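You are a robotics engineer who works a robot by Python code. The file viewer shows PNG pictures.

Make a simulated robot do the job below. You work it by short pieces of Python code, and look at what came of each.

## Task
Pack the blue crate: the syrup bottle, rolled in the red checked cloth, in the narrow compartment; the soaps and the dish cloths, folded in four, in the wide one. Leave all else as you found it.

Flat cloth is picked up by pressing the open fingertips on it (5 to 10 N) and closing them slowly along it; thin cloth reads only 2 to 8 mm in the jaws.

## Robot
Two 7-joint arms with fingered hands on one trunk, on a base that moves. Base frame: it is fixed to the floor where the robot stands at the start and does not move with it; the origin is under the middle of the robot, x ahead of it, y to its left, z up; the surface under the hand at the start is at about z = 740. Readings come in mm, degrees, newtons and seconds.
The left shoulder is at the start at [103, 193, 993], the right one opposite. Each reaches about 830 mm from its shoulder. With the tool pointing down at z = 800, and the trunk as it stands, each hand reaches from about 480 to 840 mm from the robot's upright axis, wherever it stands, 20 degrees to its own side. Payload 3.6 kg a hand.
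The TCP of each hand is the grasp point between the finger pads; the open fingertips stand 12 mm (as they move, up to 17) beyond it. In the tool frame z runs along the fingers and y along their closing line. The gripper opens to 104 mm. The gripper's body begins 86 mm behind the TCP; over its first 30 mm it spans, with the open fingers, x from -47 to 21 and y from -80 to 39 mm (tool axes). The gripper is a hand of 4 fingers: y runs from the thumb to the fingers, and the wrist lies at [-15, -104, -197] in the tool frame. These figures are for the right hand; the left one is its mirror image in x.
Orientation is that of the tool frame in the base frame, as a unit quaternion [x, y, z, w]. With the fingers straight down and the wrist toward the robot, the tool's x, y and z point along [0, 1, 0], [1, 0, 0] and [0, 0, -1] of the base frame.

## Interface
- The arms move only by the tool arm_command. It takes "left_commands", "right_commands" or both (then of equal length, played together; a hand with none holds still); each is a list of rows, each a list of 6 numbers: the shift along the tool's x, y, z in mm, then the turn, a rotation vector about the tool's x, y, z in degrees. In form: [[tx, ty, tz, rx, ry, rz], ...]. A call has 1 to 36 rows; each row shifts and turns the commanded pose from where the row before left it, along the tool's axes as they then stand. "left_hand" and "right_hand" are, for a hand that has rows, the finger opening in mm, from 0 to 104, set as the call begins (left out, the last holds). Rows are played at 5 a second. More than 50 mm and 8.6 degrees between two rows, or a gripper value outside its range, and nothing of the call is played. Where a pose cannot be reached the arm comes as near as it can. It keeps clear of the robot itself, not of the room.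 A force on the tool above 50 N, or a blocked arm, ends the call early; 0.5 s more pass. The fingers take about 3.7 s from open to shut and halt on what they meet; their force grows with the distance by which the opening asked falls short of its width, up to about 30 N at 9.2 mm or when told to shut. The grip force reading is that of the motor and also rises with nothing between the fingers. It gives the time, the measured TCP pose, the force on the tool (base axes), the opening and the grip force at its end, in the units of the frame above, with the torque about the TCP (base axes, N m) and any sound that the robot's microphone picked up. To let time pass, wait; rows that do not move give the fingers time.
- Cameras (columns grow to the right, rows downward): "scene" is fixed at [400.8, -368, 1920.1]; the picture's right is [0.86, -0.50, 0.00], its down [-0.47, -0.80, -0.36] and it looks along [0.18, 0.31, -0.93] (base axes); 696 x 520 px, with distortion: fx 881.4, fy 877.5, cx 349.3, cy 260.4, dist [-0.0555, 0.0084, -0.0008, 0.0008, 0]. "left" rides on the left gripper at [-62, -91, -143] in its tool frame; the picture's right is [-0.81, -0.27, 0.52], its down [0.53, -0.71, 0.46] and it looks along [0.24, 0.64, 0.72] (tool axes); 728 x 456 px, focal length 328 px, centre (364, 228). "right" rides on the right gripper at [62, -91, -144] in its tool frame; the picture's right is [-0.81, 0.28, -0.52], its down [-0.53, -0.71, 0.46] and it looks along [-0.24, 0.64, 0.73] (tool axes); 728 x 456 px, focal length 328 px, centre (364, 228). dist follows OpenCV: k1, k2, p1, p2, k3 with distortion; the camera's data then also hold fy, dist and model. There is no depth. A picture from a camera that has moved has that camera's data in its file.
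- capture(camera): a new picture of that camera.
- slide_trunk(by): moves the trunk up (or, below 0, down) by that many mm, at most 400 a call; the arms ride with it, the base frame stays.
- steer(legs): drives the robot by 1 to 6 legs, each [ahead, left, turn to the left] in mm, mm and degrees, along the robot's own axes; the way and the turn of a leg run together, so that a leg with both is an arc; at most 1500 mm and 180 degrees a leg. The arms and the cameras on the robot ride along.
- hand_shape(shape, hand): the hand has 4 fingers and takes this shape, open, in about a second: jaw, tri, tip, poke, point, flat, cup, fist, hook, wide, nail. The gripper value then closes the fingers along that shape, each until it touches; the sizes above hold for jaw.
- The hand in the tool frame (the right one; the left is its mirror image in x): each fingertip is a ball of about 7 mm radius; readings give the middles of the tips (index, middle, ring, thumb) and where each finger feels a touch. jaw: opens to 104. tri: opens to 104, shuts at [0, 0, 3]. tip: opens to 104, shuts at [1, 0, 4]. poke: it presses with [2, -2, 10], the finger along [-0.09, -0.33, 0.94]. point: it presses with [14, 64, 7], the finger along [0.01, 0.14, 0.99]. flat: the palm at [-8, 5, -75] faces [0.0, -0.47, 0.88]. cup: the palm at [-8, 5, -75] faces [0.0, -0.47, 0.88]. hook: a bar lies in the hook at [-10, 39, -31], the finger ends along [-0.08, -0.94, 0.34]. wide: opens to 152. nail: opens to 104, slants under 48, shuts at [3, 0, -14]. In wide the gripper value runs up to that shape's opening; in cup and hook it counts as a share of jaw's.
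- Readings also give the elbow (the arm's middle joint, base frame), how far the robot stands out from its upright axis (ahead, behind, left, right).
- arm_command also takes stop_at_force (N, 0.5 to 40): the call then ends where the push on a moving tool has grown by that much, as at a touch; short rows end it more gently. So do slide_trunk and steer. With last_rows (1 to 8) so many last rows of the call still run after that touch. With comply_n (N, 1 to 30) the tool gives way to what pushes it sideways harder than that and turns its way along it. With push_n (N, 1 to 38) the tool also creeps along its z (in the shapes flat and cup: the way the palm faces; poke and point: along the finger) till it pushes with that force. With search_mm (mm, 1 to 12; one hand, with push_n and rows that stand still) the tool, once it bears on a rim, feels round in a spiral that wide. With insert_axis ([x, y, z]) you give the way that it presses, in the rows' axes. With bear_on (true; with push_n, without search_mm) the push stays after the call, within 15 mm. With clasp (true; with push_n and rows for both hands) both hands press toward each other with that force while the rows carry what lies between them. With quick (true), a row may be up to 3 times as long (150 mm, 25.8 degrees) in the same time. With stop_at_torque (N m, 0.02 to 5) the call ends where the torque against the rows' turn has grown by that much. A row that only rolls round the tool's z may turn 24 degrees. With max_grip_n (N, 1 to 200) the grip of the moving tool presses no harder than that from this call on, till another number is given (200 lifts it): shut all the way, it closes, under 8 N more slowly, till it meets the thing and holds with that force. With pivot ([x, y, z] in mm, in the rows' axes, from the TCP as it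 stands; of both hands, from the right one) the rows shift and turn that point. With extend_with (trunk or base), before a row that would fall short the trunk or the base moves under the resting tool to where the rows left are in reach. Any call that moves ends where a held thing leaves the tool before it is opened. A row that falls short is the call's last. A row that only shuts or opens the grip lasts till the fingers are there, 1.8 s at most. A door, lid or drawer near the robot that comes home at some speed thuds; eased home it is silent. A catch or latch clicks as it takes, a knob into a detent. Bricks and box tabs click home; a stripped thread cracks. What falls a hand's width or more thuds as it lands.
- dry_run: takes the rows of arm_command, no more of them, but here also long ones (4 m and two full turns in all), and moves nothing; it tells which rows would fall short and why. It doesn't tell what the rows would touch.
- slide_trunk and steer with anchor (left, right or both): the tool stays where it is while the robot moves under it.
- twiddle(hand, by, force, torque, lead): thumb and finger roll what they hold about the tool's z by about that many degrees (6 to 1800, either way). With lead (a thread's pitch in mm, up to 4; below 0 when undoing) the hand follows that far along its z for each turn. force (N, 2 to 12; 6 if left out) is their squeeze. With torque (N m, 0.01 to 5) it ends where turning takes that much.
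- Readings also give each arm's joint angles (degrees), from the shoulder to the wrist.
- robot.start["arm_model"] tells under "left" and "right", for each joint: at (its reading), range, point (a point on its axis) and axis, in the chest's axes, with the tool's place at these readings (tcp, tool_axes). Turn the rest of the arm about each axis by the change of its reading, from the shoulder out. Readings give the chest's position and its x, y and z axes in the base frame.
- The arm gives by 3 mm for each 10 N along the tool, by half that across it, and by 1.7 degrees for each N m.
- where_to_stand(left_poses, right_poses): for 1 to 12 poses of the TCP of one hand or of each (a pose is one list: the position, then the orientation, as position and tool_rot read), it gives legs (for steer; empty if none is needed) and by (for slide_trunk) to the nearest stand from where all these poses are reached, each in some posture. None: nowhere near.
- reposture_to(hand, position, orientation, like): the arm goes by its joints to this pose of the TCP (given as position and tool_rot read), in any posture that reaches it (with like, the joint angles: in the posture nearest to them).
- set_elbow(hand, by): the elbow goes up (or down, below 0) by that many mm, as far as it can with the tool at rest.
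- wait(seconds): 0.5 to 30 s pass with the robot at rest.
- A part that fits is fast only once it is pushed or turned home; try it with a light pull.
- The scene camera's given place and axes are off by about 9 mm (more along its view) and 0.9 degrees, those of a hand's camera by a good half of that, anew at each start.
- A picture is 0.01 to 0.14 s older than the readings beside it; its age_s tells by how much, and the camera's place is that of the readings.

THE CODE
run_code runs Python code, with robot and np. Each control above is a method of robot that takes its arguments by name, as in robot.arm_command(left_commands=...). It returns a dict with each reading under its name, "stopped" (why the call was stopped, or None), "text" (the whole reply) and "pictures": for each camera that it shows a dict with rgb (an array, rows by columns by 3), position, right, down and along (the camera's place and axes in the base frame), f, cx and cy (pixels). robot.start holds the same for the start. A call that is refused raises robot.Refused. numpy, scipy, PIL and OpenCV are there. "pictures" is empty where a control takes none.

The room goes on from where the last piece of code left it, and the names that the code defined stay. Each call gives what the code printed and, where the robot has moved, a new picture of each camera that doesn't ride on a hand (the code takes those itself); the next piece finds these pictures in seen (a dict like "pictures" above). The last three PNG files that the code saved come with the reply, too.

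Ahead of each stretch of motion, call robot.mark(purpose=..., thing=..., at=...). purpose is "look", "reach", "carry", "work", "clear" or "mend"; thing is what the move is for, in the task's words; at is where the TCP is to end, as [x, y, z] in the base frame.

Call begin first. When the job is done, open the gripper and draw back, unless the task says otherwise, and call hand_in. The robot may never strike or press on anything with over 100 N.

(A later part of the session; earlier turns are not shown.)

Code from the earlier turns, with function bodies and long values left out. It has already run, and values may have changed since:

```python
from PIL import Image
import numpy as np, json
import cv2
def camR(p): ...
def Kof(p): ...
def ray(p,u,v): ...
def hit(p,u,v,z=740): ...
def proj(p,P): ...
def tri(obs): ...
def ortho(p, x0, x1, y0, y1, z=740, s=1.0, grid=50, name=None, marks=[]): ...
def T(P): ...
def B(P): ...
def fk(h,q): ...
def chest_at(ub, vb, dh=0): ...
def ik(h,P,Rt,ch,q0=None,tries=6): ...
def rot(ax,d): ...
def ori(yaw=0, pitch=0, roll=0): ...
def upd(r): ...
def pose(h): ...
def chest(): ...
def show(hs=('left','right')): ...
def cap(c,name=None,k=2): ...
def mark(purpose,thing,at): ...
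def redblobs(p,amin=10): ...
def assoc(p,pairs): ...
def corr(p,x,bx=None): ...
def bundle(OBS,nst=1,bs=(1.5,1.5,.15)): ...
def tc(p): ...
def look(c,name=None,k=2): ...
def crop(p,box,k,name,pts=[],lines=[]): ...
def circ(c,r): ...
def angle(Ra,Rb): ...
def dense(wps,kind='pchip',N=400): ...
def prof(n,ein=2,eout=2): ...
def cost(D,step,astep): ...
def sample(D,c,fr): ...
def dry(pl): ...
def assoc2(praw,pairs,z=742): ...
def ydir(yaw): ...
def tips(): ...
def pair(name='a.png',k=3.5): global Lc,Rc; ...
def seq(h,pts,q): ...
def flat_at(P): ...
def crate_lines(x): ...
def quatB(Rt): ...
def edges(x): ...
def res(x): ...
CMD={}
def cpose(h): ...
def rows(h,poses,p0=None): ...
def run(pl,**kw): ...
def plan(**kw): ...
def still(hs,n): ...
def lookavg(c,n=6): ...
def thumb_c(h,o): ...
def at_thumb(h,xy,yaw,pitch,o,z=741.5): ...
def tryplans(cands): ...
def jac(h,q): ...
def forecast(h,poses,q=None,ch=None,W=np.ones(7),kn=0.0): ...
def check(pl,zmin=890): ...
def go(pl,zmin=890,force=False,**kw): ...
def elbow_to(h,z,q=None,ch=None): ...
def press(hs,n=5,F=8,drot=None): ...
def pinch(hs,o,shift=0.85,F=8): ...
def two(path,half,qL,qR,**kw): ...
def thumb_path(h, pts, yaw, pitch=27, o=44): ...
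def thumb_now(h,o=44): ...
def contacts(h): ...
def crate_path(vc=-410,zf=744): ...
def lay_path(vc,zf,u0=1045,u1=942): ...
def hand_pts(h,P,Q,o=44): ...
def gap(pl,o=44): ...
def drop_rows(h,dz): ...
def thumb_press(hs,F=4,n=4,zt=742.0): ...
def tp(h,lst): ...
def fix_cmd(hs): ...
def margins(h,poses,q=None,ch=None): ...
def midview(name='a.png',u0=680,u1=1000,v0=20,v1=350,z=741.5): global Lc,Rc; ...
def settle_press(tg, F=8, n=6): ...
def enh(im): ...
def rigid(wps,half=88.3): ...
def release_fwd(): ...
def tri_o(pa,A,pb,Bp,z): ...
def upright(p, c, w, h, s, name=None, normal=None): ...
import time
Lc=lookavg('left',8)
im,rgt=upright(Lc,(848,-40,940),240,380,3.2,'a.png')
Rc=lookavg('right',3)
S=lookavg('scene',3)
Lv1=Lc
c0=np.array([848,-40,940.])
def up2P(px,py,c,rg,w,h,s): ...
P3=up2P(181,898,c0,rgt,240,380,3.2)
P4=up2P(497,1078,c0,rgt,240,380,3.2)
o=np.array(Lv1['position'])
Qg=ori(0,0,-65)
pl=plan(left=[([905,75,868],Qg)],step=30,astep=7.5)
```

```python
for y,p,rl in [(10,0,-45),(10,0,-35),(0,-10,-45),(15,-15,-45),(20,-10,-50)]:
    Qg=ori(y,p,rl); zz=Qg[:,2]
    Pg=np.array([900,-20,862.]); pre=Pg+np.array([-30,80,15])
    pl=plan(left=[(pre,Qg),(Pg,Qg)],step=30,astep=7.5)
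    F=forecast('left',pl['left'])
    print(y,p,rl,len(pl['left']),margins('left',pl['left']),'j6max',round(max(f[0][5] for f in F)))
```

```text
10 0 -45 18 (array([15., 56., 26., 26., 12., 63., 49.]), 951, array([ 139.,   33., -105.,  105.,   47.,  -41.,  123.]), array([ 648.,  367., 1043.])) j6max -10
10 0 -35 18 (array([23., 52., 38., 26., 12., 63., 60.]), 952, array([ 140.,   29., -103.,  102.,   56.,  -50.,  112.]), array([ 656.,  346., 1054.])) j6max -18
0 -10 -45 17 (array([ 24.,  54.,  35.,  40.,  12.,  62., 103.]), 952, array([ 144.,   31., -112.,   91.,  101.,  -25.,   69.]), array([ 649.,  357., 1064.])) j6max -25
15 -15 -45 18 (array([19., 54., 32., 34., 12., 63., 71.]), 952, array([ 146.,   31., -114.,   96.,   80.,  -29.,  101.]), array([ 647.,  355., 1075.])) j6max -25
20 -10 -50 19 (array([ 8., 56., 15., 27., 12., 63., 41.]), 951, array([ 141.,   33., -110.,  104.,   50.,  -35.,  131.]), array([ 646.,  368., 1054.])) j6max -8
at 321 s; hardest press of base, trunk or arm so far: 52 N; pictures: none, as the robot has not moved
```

```python
Qg=ori(5,-10,-45); Pg=np.array([900,-20,862.]); pre=Pg+np.array([-22,80,12])
pl=plan(left=[(pre,Qg)],step=30,astep=7.5)
print(margins('left',pl['left']))
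mark('mend','yellow dish cloth',Pg)
go(pl,zmin=860)
Lv2=lookavg('left',5)
crop(Lv2,(0,0,728,456),2,'a.png',pts=[o+(P3-o)*t for t in (0.85,0.92,1,1.08,1.16,1.24)]);
```

```text
(array([  8.,  62.,  13.,  39.,  12.,  63., 103.]), 952, array([ 162.,   39., -134.,  103.,  113.,  -14.,   65.]), array([ 601.,  398., 1124.]))
>> left joints allow a turn about the tool's z of: [130.0, -130.0] | hardest press of base, trunk or arm so far: 52 N | stops so far: 1
t 324.5 stopped None base [269.6, -51.3, -17.0] chest [ 357.3   28.  1013.7]
  left [878.7  59.8 874.7] z [-11. -71. -70.] y [ 99.  -4. -12.] F [-0.4  0.3 -1.1] open 44.6 grip 0.1 q [ 144.1   46.4 -109.7  102.4   92.3  -29.2   74.6] elb [ 603.8  426.2 1058. ]
   forecast left [ 161.6   38.7 -134.2  102.6  113.1  -14.3   65.1] [ 600.9  397.7 1124. ]
at 325 s; hardest press of base, trunk or arm so far: 52 N; pictures: scene, a.png
```

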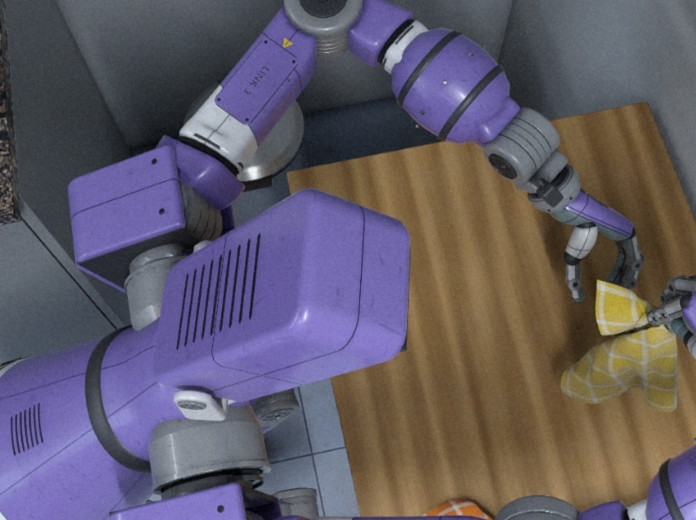

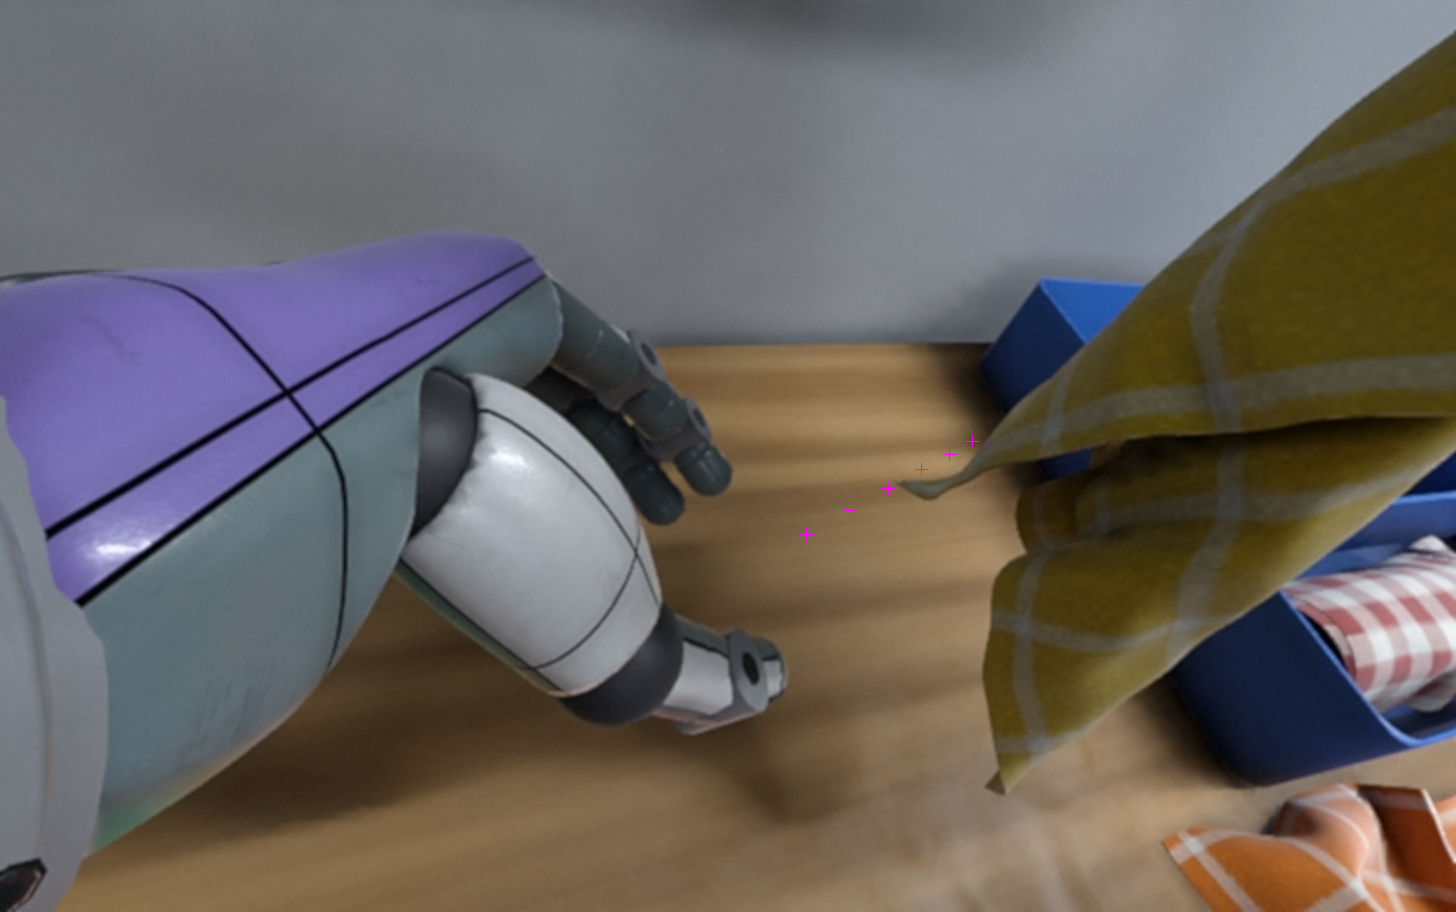

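```python
def uvup(px,py): return proj(Lv1,[up2P(px,py,c0,rgt,240,380,3.2)])[0]
for n,a,b in [('tip',(181,898),(897,482)),('bend',(228,862),(932,494)),('x1',(270,662),(1053,420)),('x2',(341,553),(1220,385)),('C4',(497,1078),(1003,793))]:
    X,e=tri([(Lv1,*uvup(*a)),(Lv2,b[0]/2,b[1]/2)]); print(n,np.round(X,1),e)
print(Lv2['position'])
Image.fromarray(np.hstack([enh(crop(Lv2,(430,170,590,300),5,None)),cv2.resize(upright(Lv1,(900,-27,880),130,105.6,6.16)[0],(800,650))])).save('a.png')
```

```text
tip [912.6 -30.9 847.1] [array([-0., -0.]), array([0., 0.])]
bend [897.6 -31.8 859.6] [array([-0.7,  0.2]), array([0.6, 0.9])]
x1 [878.  -18.9 924.5] [array([-0., -0.]), array([ 0., -0.])]
x2 [857.4 -21.  957.5] [array([-1. ,  0.4]), array([2. , 2.2])]
C4 [811.8 -53.  791.9] [array([ 2.1, -1.5]), array([-2.7, -3.5])]
[ 805.3  117.7 1022.3]
at 325 s; hardest press of base, trunk or arm so far: 52 N; pictures: a.png
```

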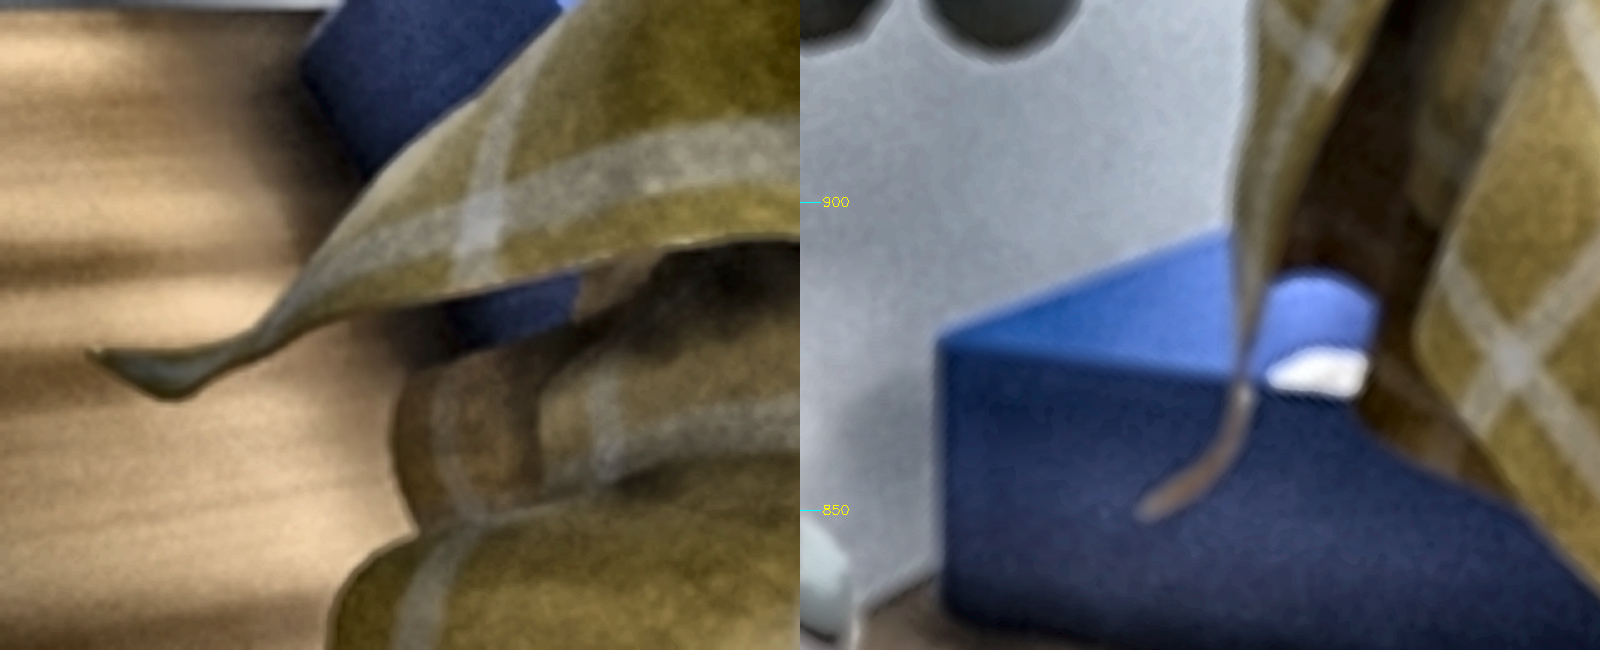

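```python
Qg=ori(14,-10,-45); Pg=np.array([906,-41,866.])
pl=plan(left=[(Pg+[-14,40,4],Qg),(Pg,Qg)],step=22,eout=3)
print(margins('left',pl['left']))
go(pl,zmin=860,lh=26)
Lc=lookavg('left',3); crop(Lc,(230,130,530,400),4,'a.png'); print(np.round(contacts('left')))
```

```text
(array([24., 51., 35., 40., 76., 81., 59.]), 1062, array([ 143.,   28., -109.,   96.,   66.,  -34.,  113.]), array([ 656.,  342., 1066.]))
>> left joints allow a turn about the tool's z of: [130.0, -100.0] | hardest press of base, trunk or arm so far: 52 N | stops so far: 1
t 326.5 stopped None base [269.6, -51.3, -17.0] chest [ 359.5   28.  1005.4]
  left [905.4 -41.5 866.4] z [ -0. -72. -69.] y [ 99.  12. -13.] F [-0.6  0.3 -1.2] open 27.4 grip 0.1 q [ 143.8   28.5 -108.5   97.    67.5  -34.7  111.9] elb [ 656.1  343.9 1061. ]
   forecast left [ 142.7   28.2 -109.3   96.5   66.   -33.9  112.8] [ 655.9  341.8 1065.8]
[[926. -46. 866.]
 [924. -35. 853.]
 [921. -20. 845.]
 [884. -47. 867.]]
at 327 s; hardest press of base, trunk or arm so far: 52 N; pictures: scene, a.png
```

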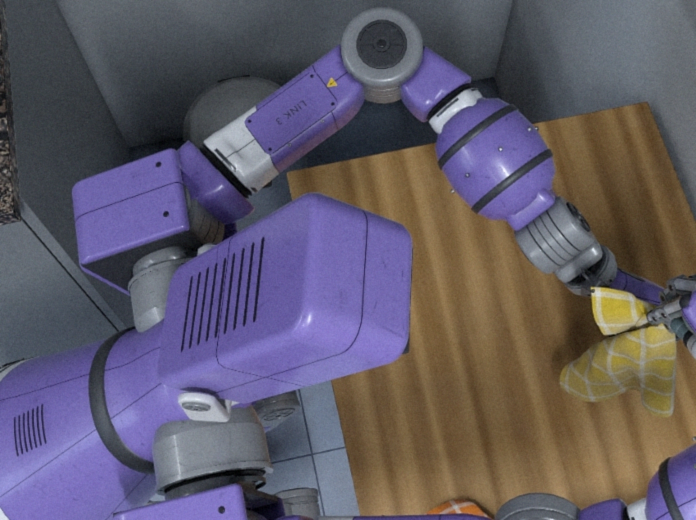

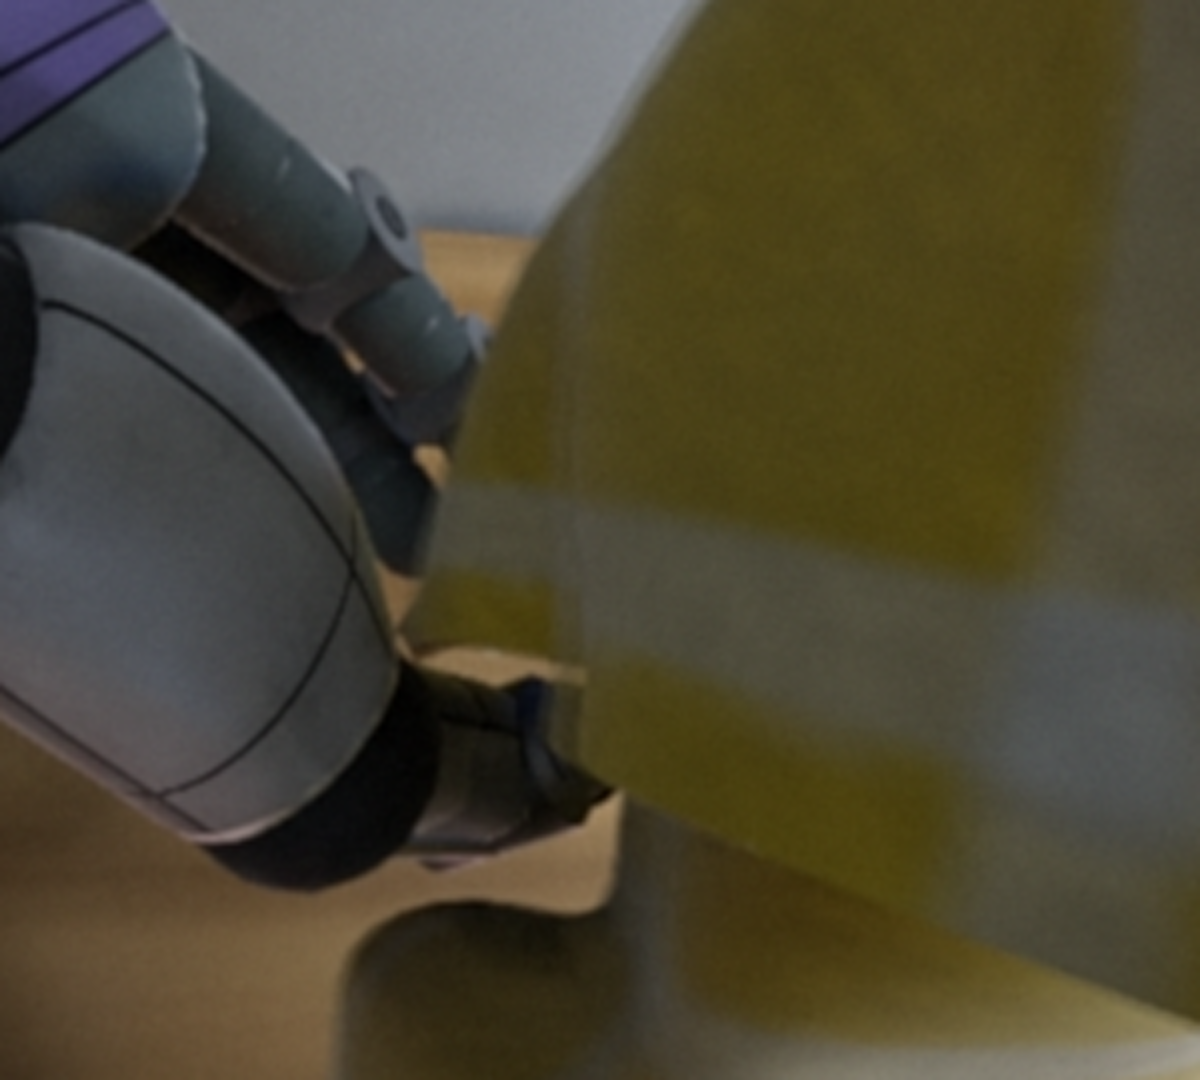

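```python
r=upd(robot.arm_command(left_commands=[[0]*6]*6,left_hand=0,max_grip_n=200)); show(['left']); tips()
pl=plan(left=[([895,45,880],ori(5,-10,-45))],right=[([852,-70,1070],ori(88,32))],step=25)
print(margins('left',pl['left']),margins('right',pl['right']))
go(pl,zmin=860)
Lc=lookavg('left',2); crop(Lc,(0,0,728,456),2,'a.png')
S=lookavg('scene',3);crop(S,(440,220,696,480),4,'c.png');
```

```text
t 330.0 stopped None base [269.6, -51.3, -17.0] chest [ 359.5   28.1 1005.4]
  left [905.4 -41.2 866.7] z [ -0. -72. -69.] y [ 99.  12. -13.] F [-0.7  0.4 -1.1] open 0.0 grip 30.2 q [ 143.8   28.6 -108.5   97.    67.5  -34.7  112. ] elb [ 656.1  343.9 1061. ]
[[-7.1, 3.5, 5.0], [12.6, -1.5, 2.6], [26.7, 0.5, 1.3], [2.6, -3.2, 1.8]] [[6.9, 0.9, 3.7], [-12.2, 2.5, 5.8], [-26.8, 0.6, -0.2], [-1.0, 1.9, 2.9]]
(array([24., 53., 37., 45., 69., 81., 62.]), 1054, array([ 145.,   43., -108.,   98.,   95.,  -31.,   73.]), array([ 618.,  410., 1054.])) (array([ 33.,  42., 106.,  38.,  42.,   8., 116.]), 996, array([124.,  33., -38.,  68., 121., -88., -42.]), array([ 646., -320.,  996.]))
>> left joints allow a turn about the tool's z of: [120.0, -120.0] | right joints allow a turn about the tool's z of: [190.0, -40.0] | hardest press of base, trunk or arm so far: 52 N | stops so far: 1
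t 331.9 stopped None base [269.6, -51.3, -17.0] chest [ 359.4   28.2 1005.9]
  left [894.8  44.7 880.7] z [-11. -71. -69.] y [ 99.  -4. -12.] F [-0.4  0.2 -1.4] open 0.0 grip 29.7 q [ 144.3   42.9 -107.4   98.2   94.7  -31.2   73.4] elb [ 617.7  411.6 1053. ]
  right [ 851.5  -69.3 1067.8] z [  2.  53. -85.] y [ 3. 85. 53.] F [-0.2  0.3 -0.1] open 0.0 grip 29.8 q [123.3  32.6 -37.1  68.2 120.  -88.6 -42.2] elb [ 646.8 -319.9  993. ]
   forecast left [ 144.7   42.7 -107.9   98.1   95.3  -31.2   72.9] [ 617.9  410.5 1054.4]
   forecast right [124.   32.8 -37.9  67.7 120.6 -88.4 -42.2] [ 646.1 -320.1  995.7]
at 333 s; hardest press of base, trunk or arm so far: 52 N; pictures: scene, a.png, c.png
```

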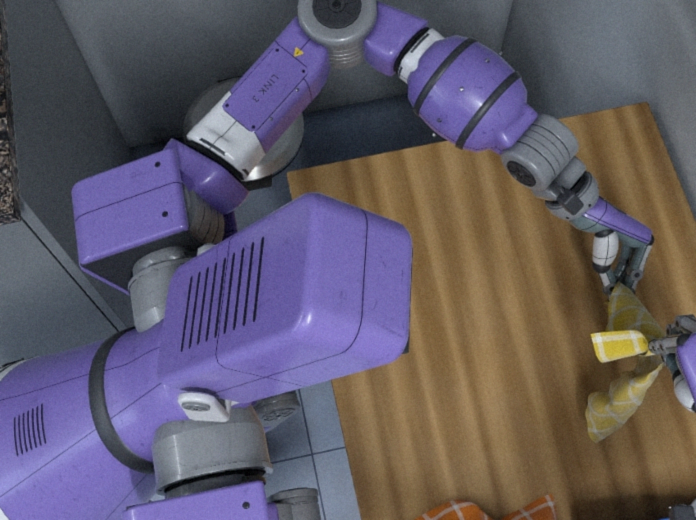

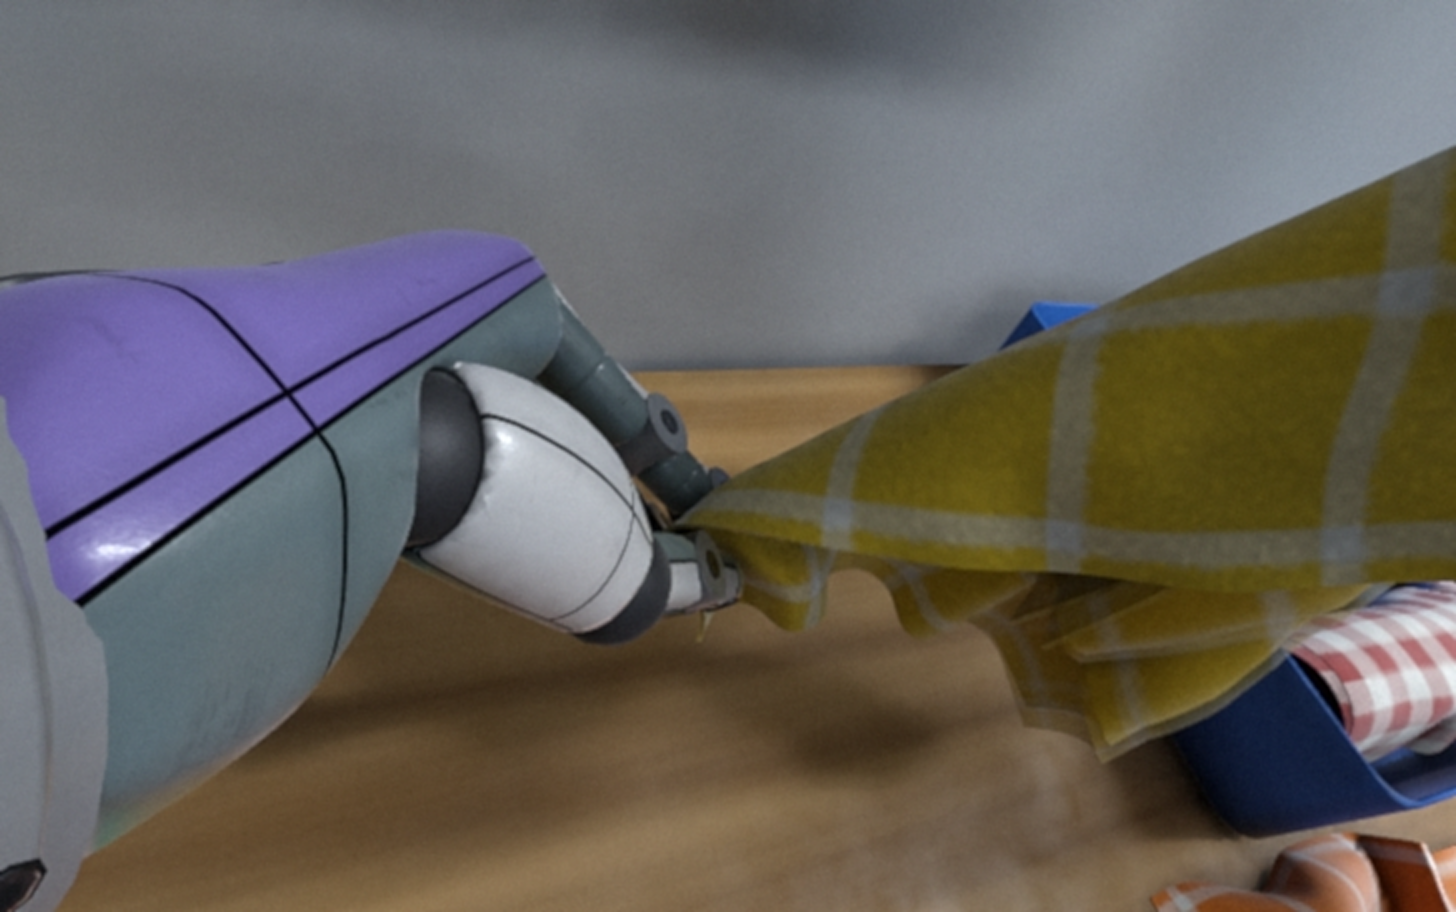

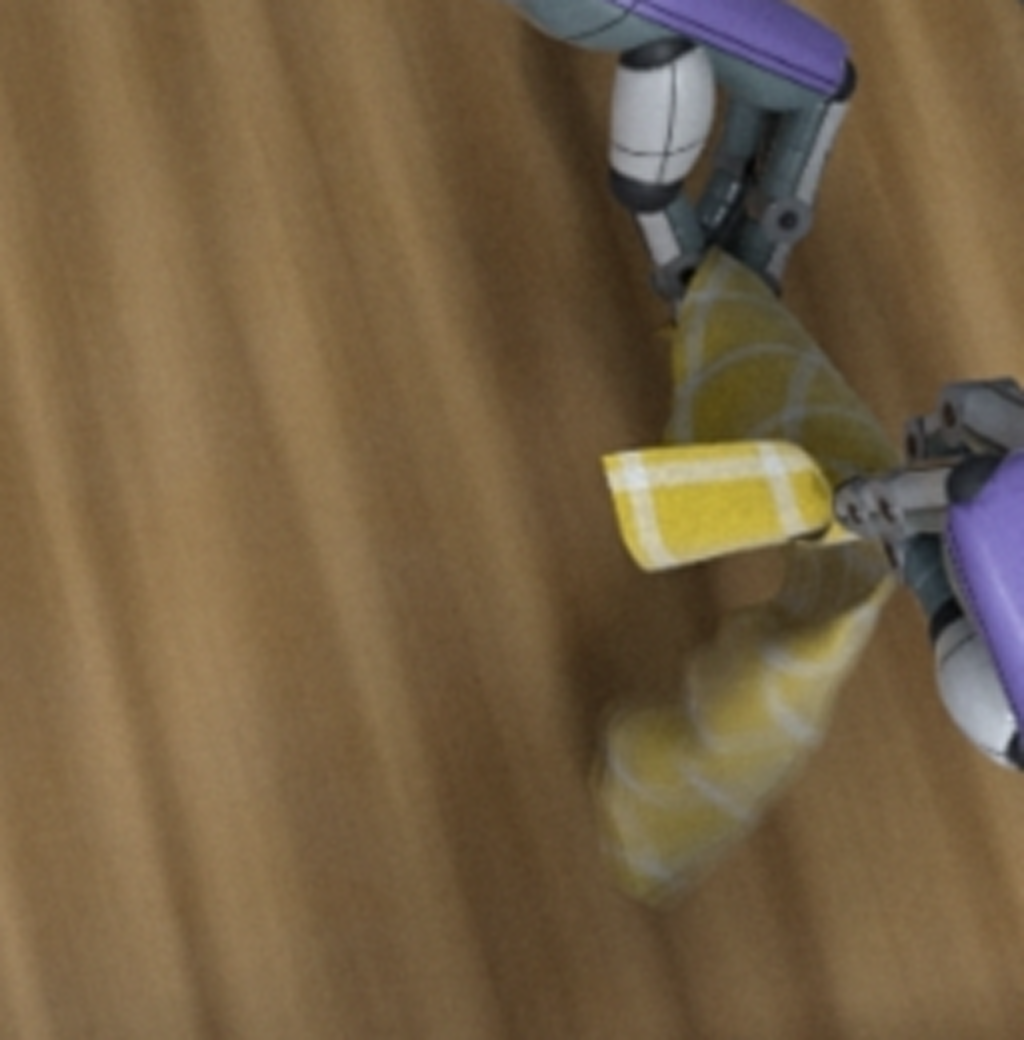

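```python
pl=plan(left=[([905,105,950],ori(0,-3,-42)),([915,133,1035],ori(-12,6,-38))],right=[([880,-85,1052],ori(76,32)),([915,-92,1035],ori(60,32))],step=28)
print([round(np.linalg.norm(a[0]-b[0])) for a,b in zip(pl['left'],pl['right'])],margins('left',pl['left']),margins('right',pl['right']))
mark('mend','yellow dish cloth',[915,-92,1035])
go(pl,zmin=860); time.sleep(1.0)
Lc=lookavg('left',2);Rc=lookavg('right',2)
Image.fromarray(np.vstack([Lc['rgb'],Rc['rgb']])).resize((1092,1368)).save('b.png')
S=lookavg('scene',3);crop(S,(440,160,696,440),4,'c.png');
```

```text
[224, 221, 218, 217, 216, 218, 221, 224, 225] (array([ 16.,  67.,  40.,  46.,  51.,  64., 100.]), 1055, array([154.,  48., -95.,  85., 113., -51.,  40.]), array([ 586.,  432., 1089.])) (array([ 47.,  56., 106.,  63.,  45.,  27., 130.]), 970, array([118.,  41., -41.,  81., 103., -67., -25.]), array([ 620., -357.,  970.]))
>> left joints allow a turn about the tool's z of: [90.0, -100.0] | right joints allow a turn about the tool's z of: [180.0, -60.0] | hardest press of base, trunk or arm so far: 52 N | stops so far: 1
t 335.7 stopped None base [269.6, -51.3, -17.0] chest [ 359.3   28.1 1006. ]
  left [ 915.2  132.3 1035.2] z [ -3. -62. -78.] y [ 99. -14.   8.] F [-0.3 -2.  -1.6] open 0.0 grip 29.8 q [153.8  47.9 -95.5  84.8 113.6 -50.7  40.4] elb [ 586.5  431.3 1090. ]
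  right [ 915.1  -91.2 1032.3] z [ 26.  46. -85.] y [42. 73. 53.] F [-0.   2.5  0.3] open 0.0 grip 29.9 q [117.7  41.3 -41.5  81.6 103.1 -66.2 -25. ] elb [ 619.6 -357.5  970. ]
   forecast left [153.5  48.2 -95.1  85.1 113.  -50.6  40.4] [ 586.3  432.5 1089.3]
   forecast right [117.9  41.1 -41.   81.4 102.8 -66.7 -24.8] [ 620.4 -356.6  970.5]
at 338 s; hardest press of base, trunk or arm so far: 52 N; pictures: scene, b.png, c.png
```

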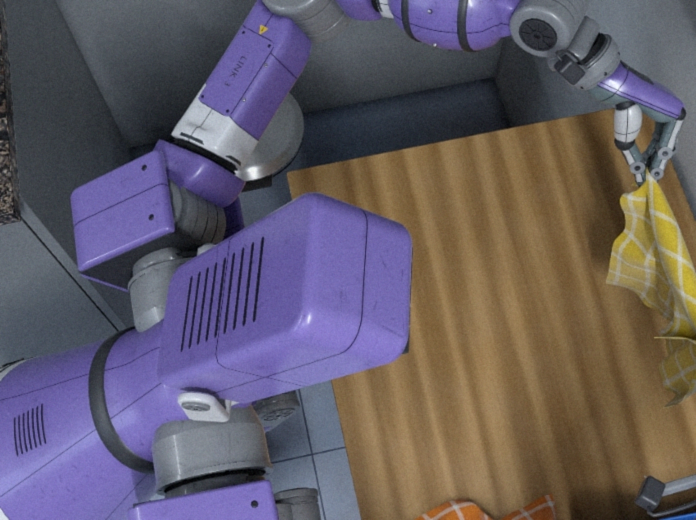

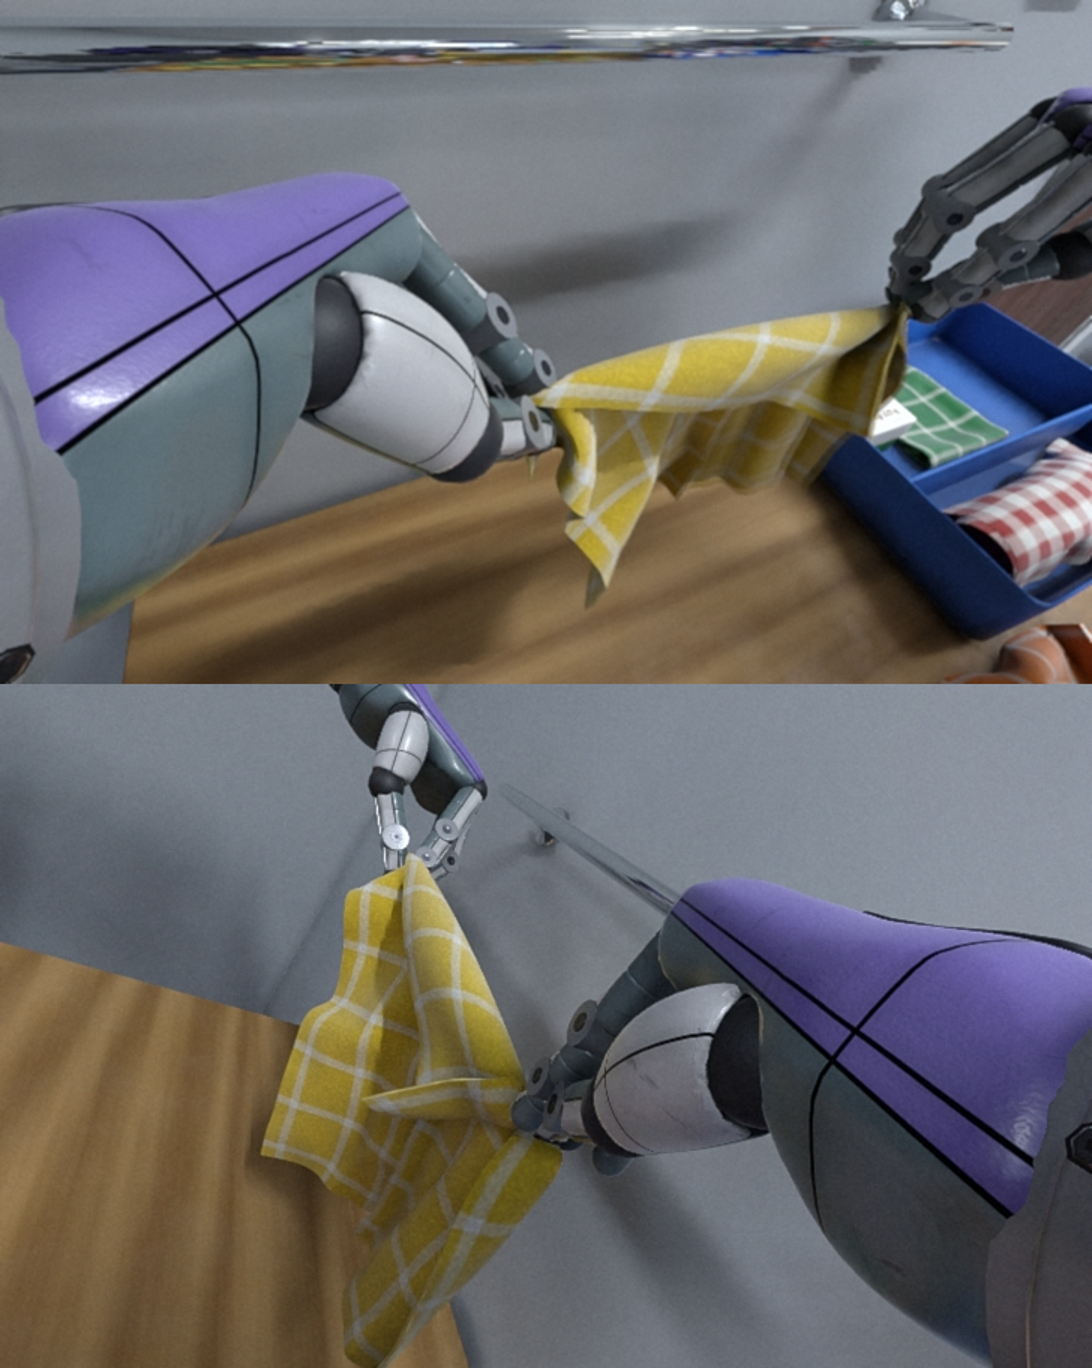

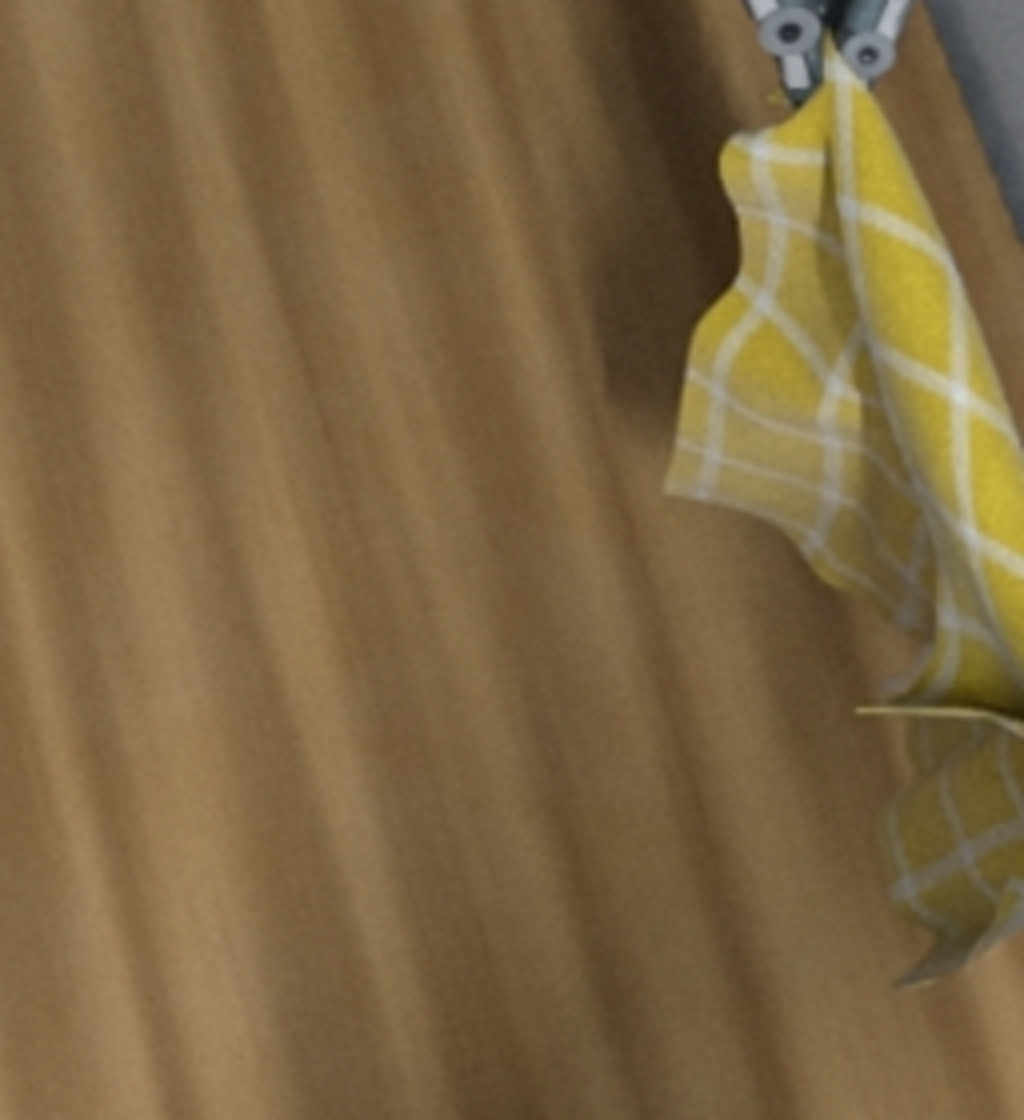

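```python
def line(u,v,z,a,half=110.5):
    s=np.array([-np.sin(np.radians(a)),np.cos(np.radians(a)),0]); c=np.array([u,v,z],float); return c+half*s,c-half*s
lean=lambda a,Q: rot([0,1,0],a)@Q
wp=[((965,40,1022,4),ori(-18,8,-35),ori(58,32)),((945,45,978,8),ori(-26,12,-29),ori(62,31)),((865,48,895,12),ori(-42,18,-18),ori(70,29)),((775,50,815,14),ori(-60,22,-6),ori(78,27)),((715,50,788,15),lean(6,ori(-70,22,0)),ori(82,25)),((668,50,782,15),lean(12,ori(-76,22,0)),lean(5,ori(84,22)))]
pl=plan(left=[(line(*w[0])[0],w[1]) for w in wp],right=[(line(*w[0])[1],w[2]) for w in wp],step=26)
print(len(pl['left']),[round(np.linalg.norm(a[0]-b[0])) for a,b in zip(pl['left'],pl['right'])]); print(margins('left',pl['left']),margins('right',pl['right']))
```

```text
20 [225, 226, 227, 223, 223, 223, 222, 222, 222, 222, 222, 221, 221, 221, 221, 221, 221, 221, 221, 221]
(array([ 17.,  64.,  51.,  11.,  37.,  61., 126.]), 982, array([120.,  83., -96., 133., 127., -38., -46.]), array([442., 527., 982.])) (array([ 49.,  55., 103.,  23.,  55.,  49., 126.]), 861, array([ 78.,  60., -43., 121., 109., -57., -40.]), array([ 500., -425.,  873.]))
at 338 s; hardest press of base, trunk or arm so far: 52 N; pictures: none, as the robot has not moved
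```

```python
q=elbow_to('right',1050); print(np.round(q),margins('right',pl['right'],q=q))
mark('mend','yellow dish cloth',pl['right'][-1][0])
keep=CMD['right']
r=upd(robot.set_elbow(hand='right',by=80)); CMD.pop('right',None); show(['right'])
pl=plan(left=[(line(*w[0],110)[0],w[1]) for w in wp],right=[(line(*w[0],110)[1],w[2]) for w in wp],step=26)
go(pl,zmin=860)
Lc=lookavg('left',2);Rc=lookavg('right',2)
Image.fromarray(np.vstack([Lc['rgb'],Rc['rgb']])).resize((1092,1368)).save('b.png')
S=lookavg('scene',3);ortho(S,560,1020,-200,260,s=2.4,name='c.png');
```

```text
[142.  50. -82.  82. 131. -48. -36.] (array([ 28.,  63.,  58.,  23.,  30.,  66., 111.]), 954, array([116.,  67., -89., 121., 127., -40., -52.]), array([ 515., -443.,  962.]))
t 340.0 stopped None base [269.6, -51.3, -17.0] chest [ 359.6   28.1 1004.7]
  right [ 914.7  -91.3 1033.4] z [ 26.  46. -85.] y [42. 73. 53.] F [-0.1  2.3 -0.1] open 0.0 grip 30.2 q [142.5  50.4 -83.2  81.6 132.2 -48.  -36.2] elb [ 586.9 -387.3 1050. ]
>> left joints allow a turn about the tool's z of: [180.0, -20.0] | right joints allow a turn about the tool's z of: [20.0, -170.0] | hardest press of base, trunk or arm so far: 52 N | stops so far: 1
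t 344.6 stopped None base [269.6, -51.3, -17.0] chest [ 359.4   28.1 1005.6]
  left [639.4 155.2 782.8] z [-10. -37. -92.] y [ 30. -90.  32.] F [ 1.7 -3.4 -1.8] open 0.0 grip 29.4 q [117.4  83.3 -92.9 133.  126.2 -38.2 -44.9] elb [441.2 527.  979. ]
  right [694.8 -56.2 780.9] z [ -4.  37. -93.] y [13. 92. 37.] F [-1.6  3.6  0.1] open 0.0 grip 29.7 q [115.7  67.6 -89.1 121.7 127.2 -39.4 -52.2] elb [ 515.  -442.8  962. ]
   forecast left [119.4  83.4 -94.9 133.  126.5 -38.4 -45.2] [441.7 526.8 979.8]
   forecast right [116.9  67.5 -90.  121.6 127.5 -39.4 -52.1] [ 516.  -442.6  963.5]
at 346 s; hardest press of base, trunk or arm so far: 52 N; pictures: scene, b.png, c.png
```

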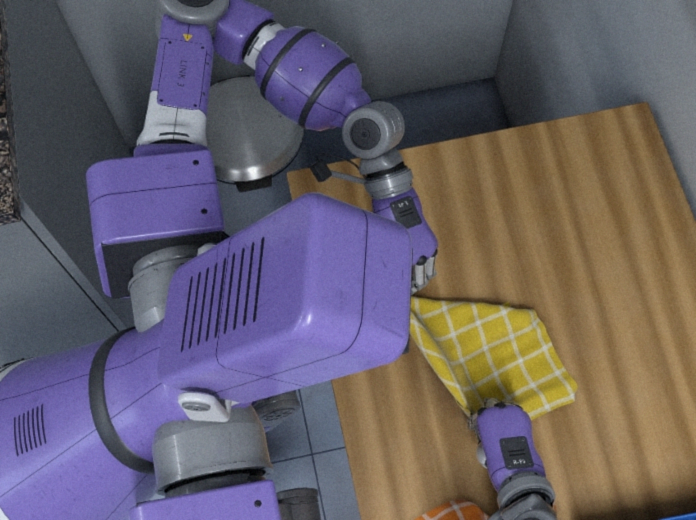

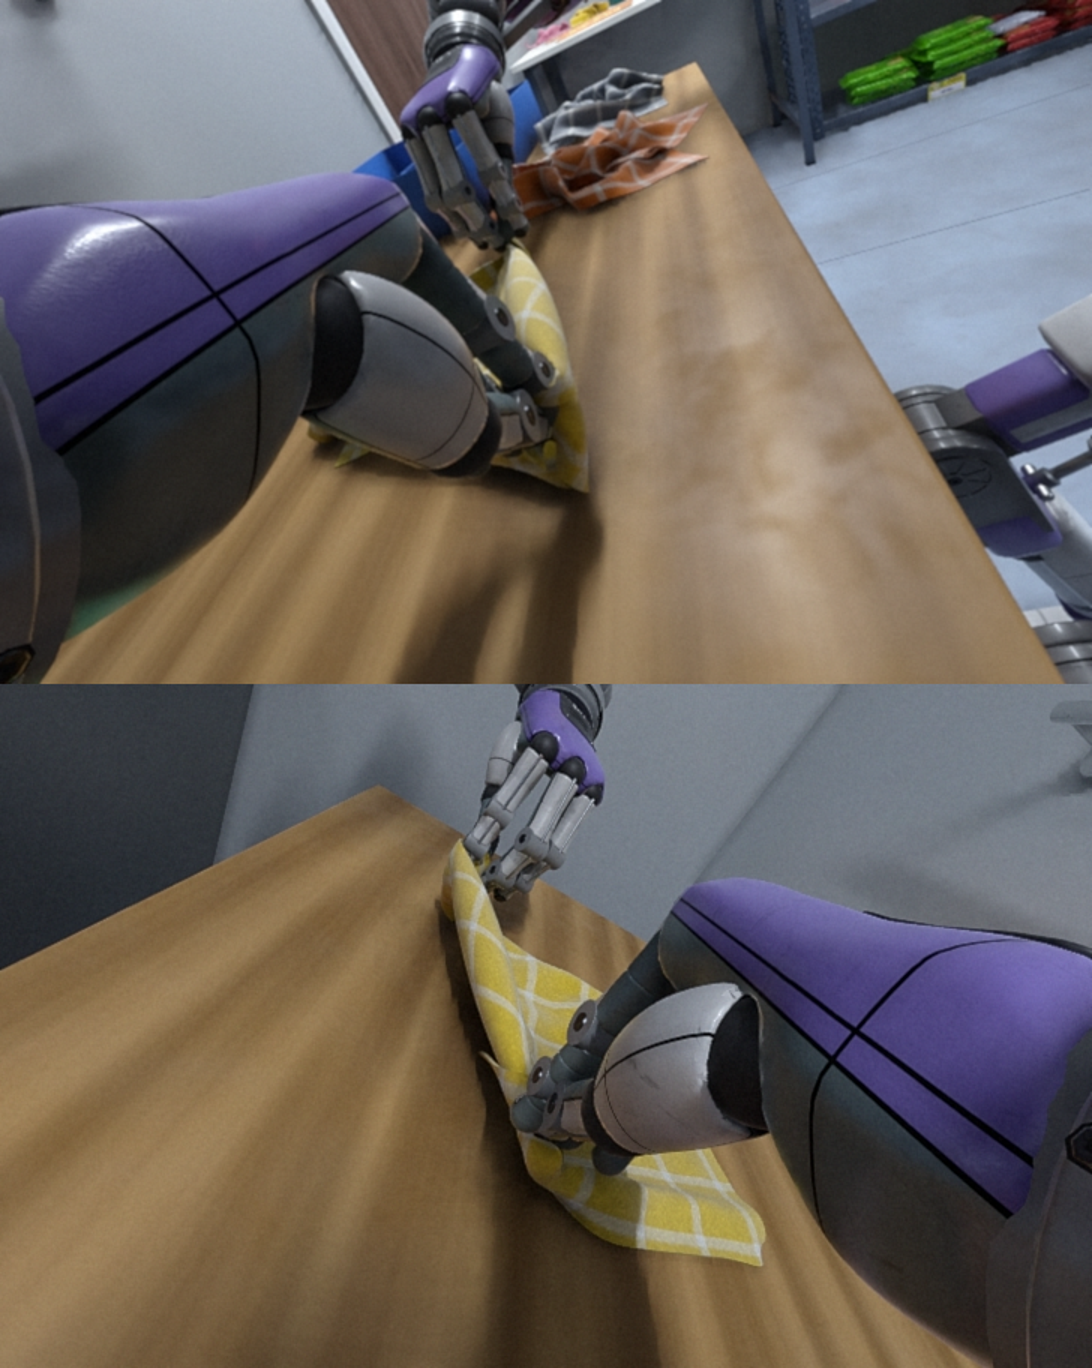

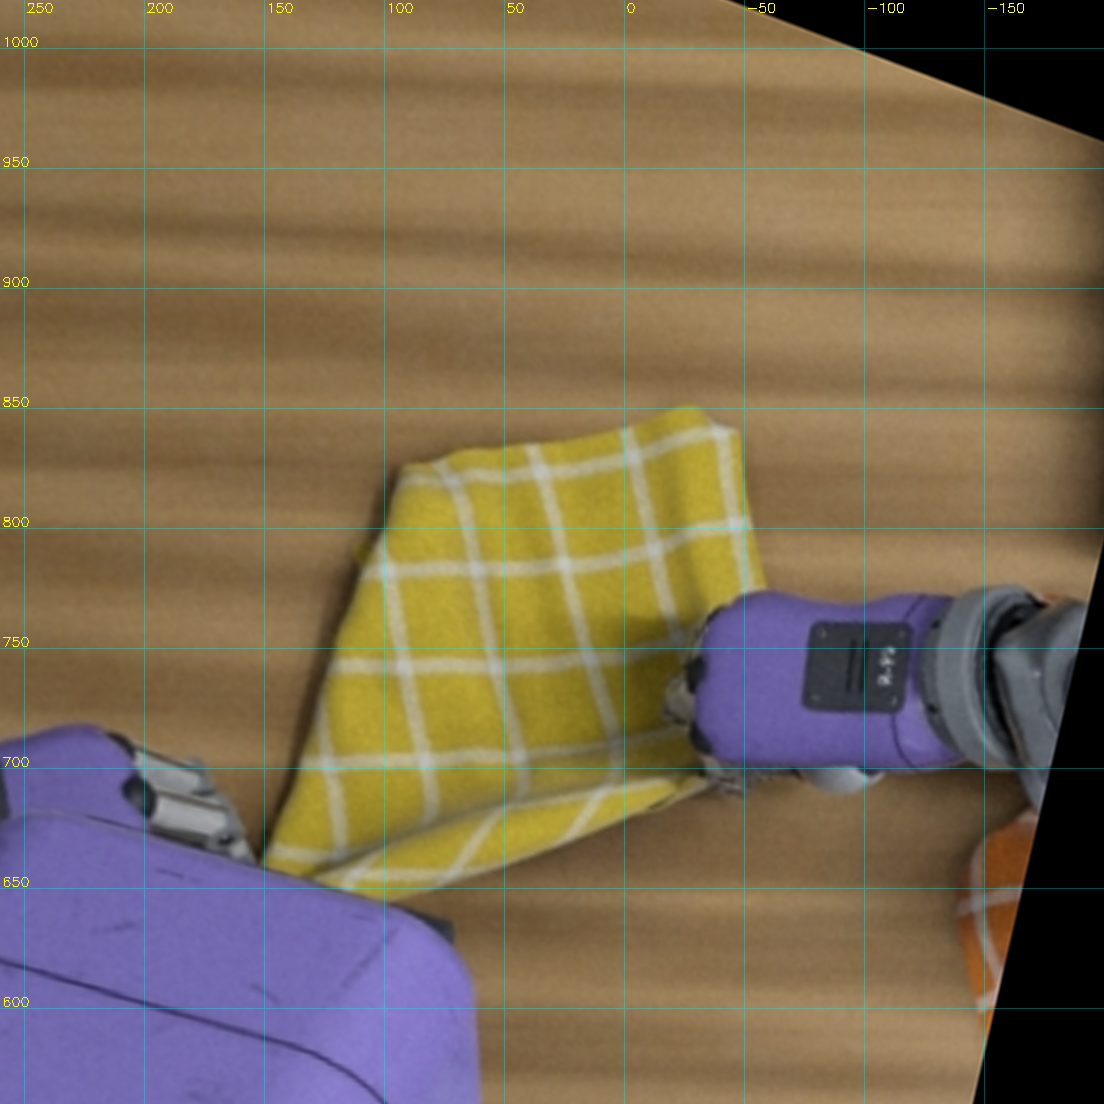

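```python
pL,qL_=cpose('left');pR,qR_=cpose('right')
pl=plan(left=[(pL+[0,10,3],qL_),(pL+[0,24,22],qL_)],right=[(pR+[0,-10,3],qR_),(pR+[0,-24,22],qR_)],n=8,ein=4)
mark('mend','yellow dish cloth',pl['right'][-1][0])
go(pl,zmin=860,lh=44,rh=44); tips()
S=lookavg('scene',3);ortho(S,560,1020,-200,260,s=2.4,name='c.png');
Lc=lookavg('left',2);Rc=lookavg('right',2)
Image.fromarray(np.vstack([Lc['rgb'],Rc['rgb']])).resize((1092,1368)).save('b.png')
```

```text
>> left joints allow a turn about the tool's z of: [180.0, -30.0] | right joints allow a turn about the tool's z of: [30.0, -160.0] | hardest press of base, trunk or arm so far: 52 N | stops so far: 1
t 348.5 stopped None base [269.6, -51.3, -17.0] chest [ 359.4   28.1 1005.6]
  left [639.1 179.9 804.5] z [-11. -37. -92.] y [ 30. -90.  32.] F [ 0.   0.3 -1.1] open 45.2 grip 0.0 q [118.7  87.4 -89.6 131.6 132.  -44.6 -48.1] elb [420.1 531.  986. ]
  right [696.4 -81.6 803.1] z [ -4.  37. -93.] y [13. 92. 36.] F [-0.3  0.1 -0.2] open 43.1 grip 0.0 q [116.7  71.5 -85.8 121.1 131.  -44.8 -53.9] elb [ 496.7 -451.5  970. ]
   forecast left [119.5  87.5 -90.4 131.7 131.7 -44.5 -48. ] [420.5 530.7 986.4]
   forecast right [117.5  71.3 -86.6 121.1 131.2 -44.5 -54. ] [ 498.1 -451.5  971.1]
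[[-6.1, 30.1, 3.8], [11.2, 29.6, 4.1], [26.6, 28.8, 0.4], [-0.1, -29.7, 3.4]] [[5.9, 28.9, 3.3], [-10.9, 29.1, 4.1], [-27.9, 28.6, 0.2], [-0.2, -29.8, 2.7]]
at 349 s; hardest press of base, trunk or arm so far: 52 N; pictures: scene, c.png, b.png
```

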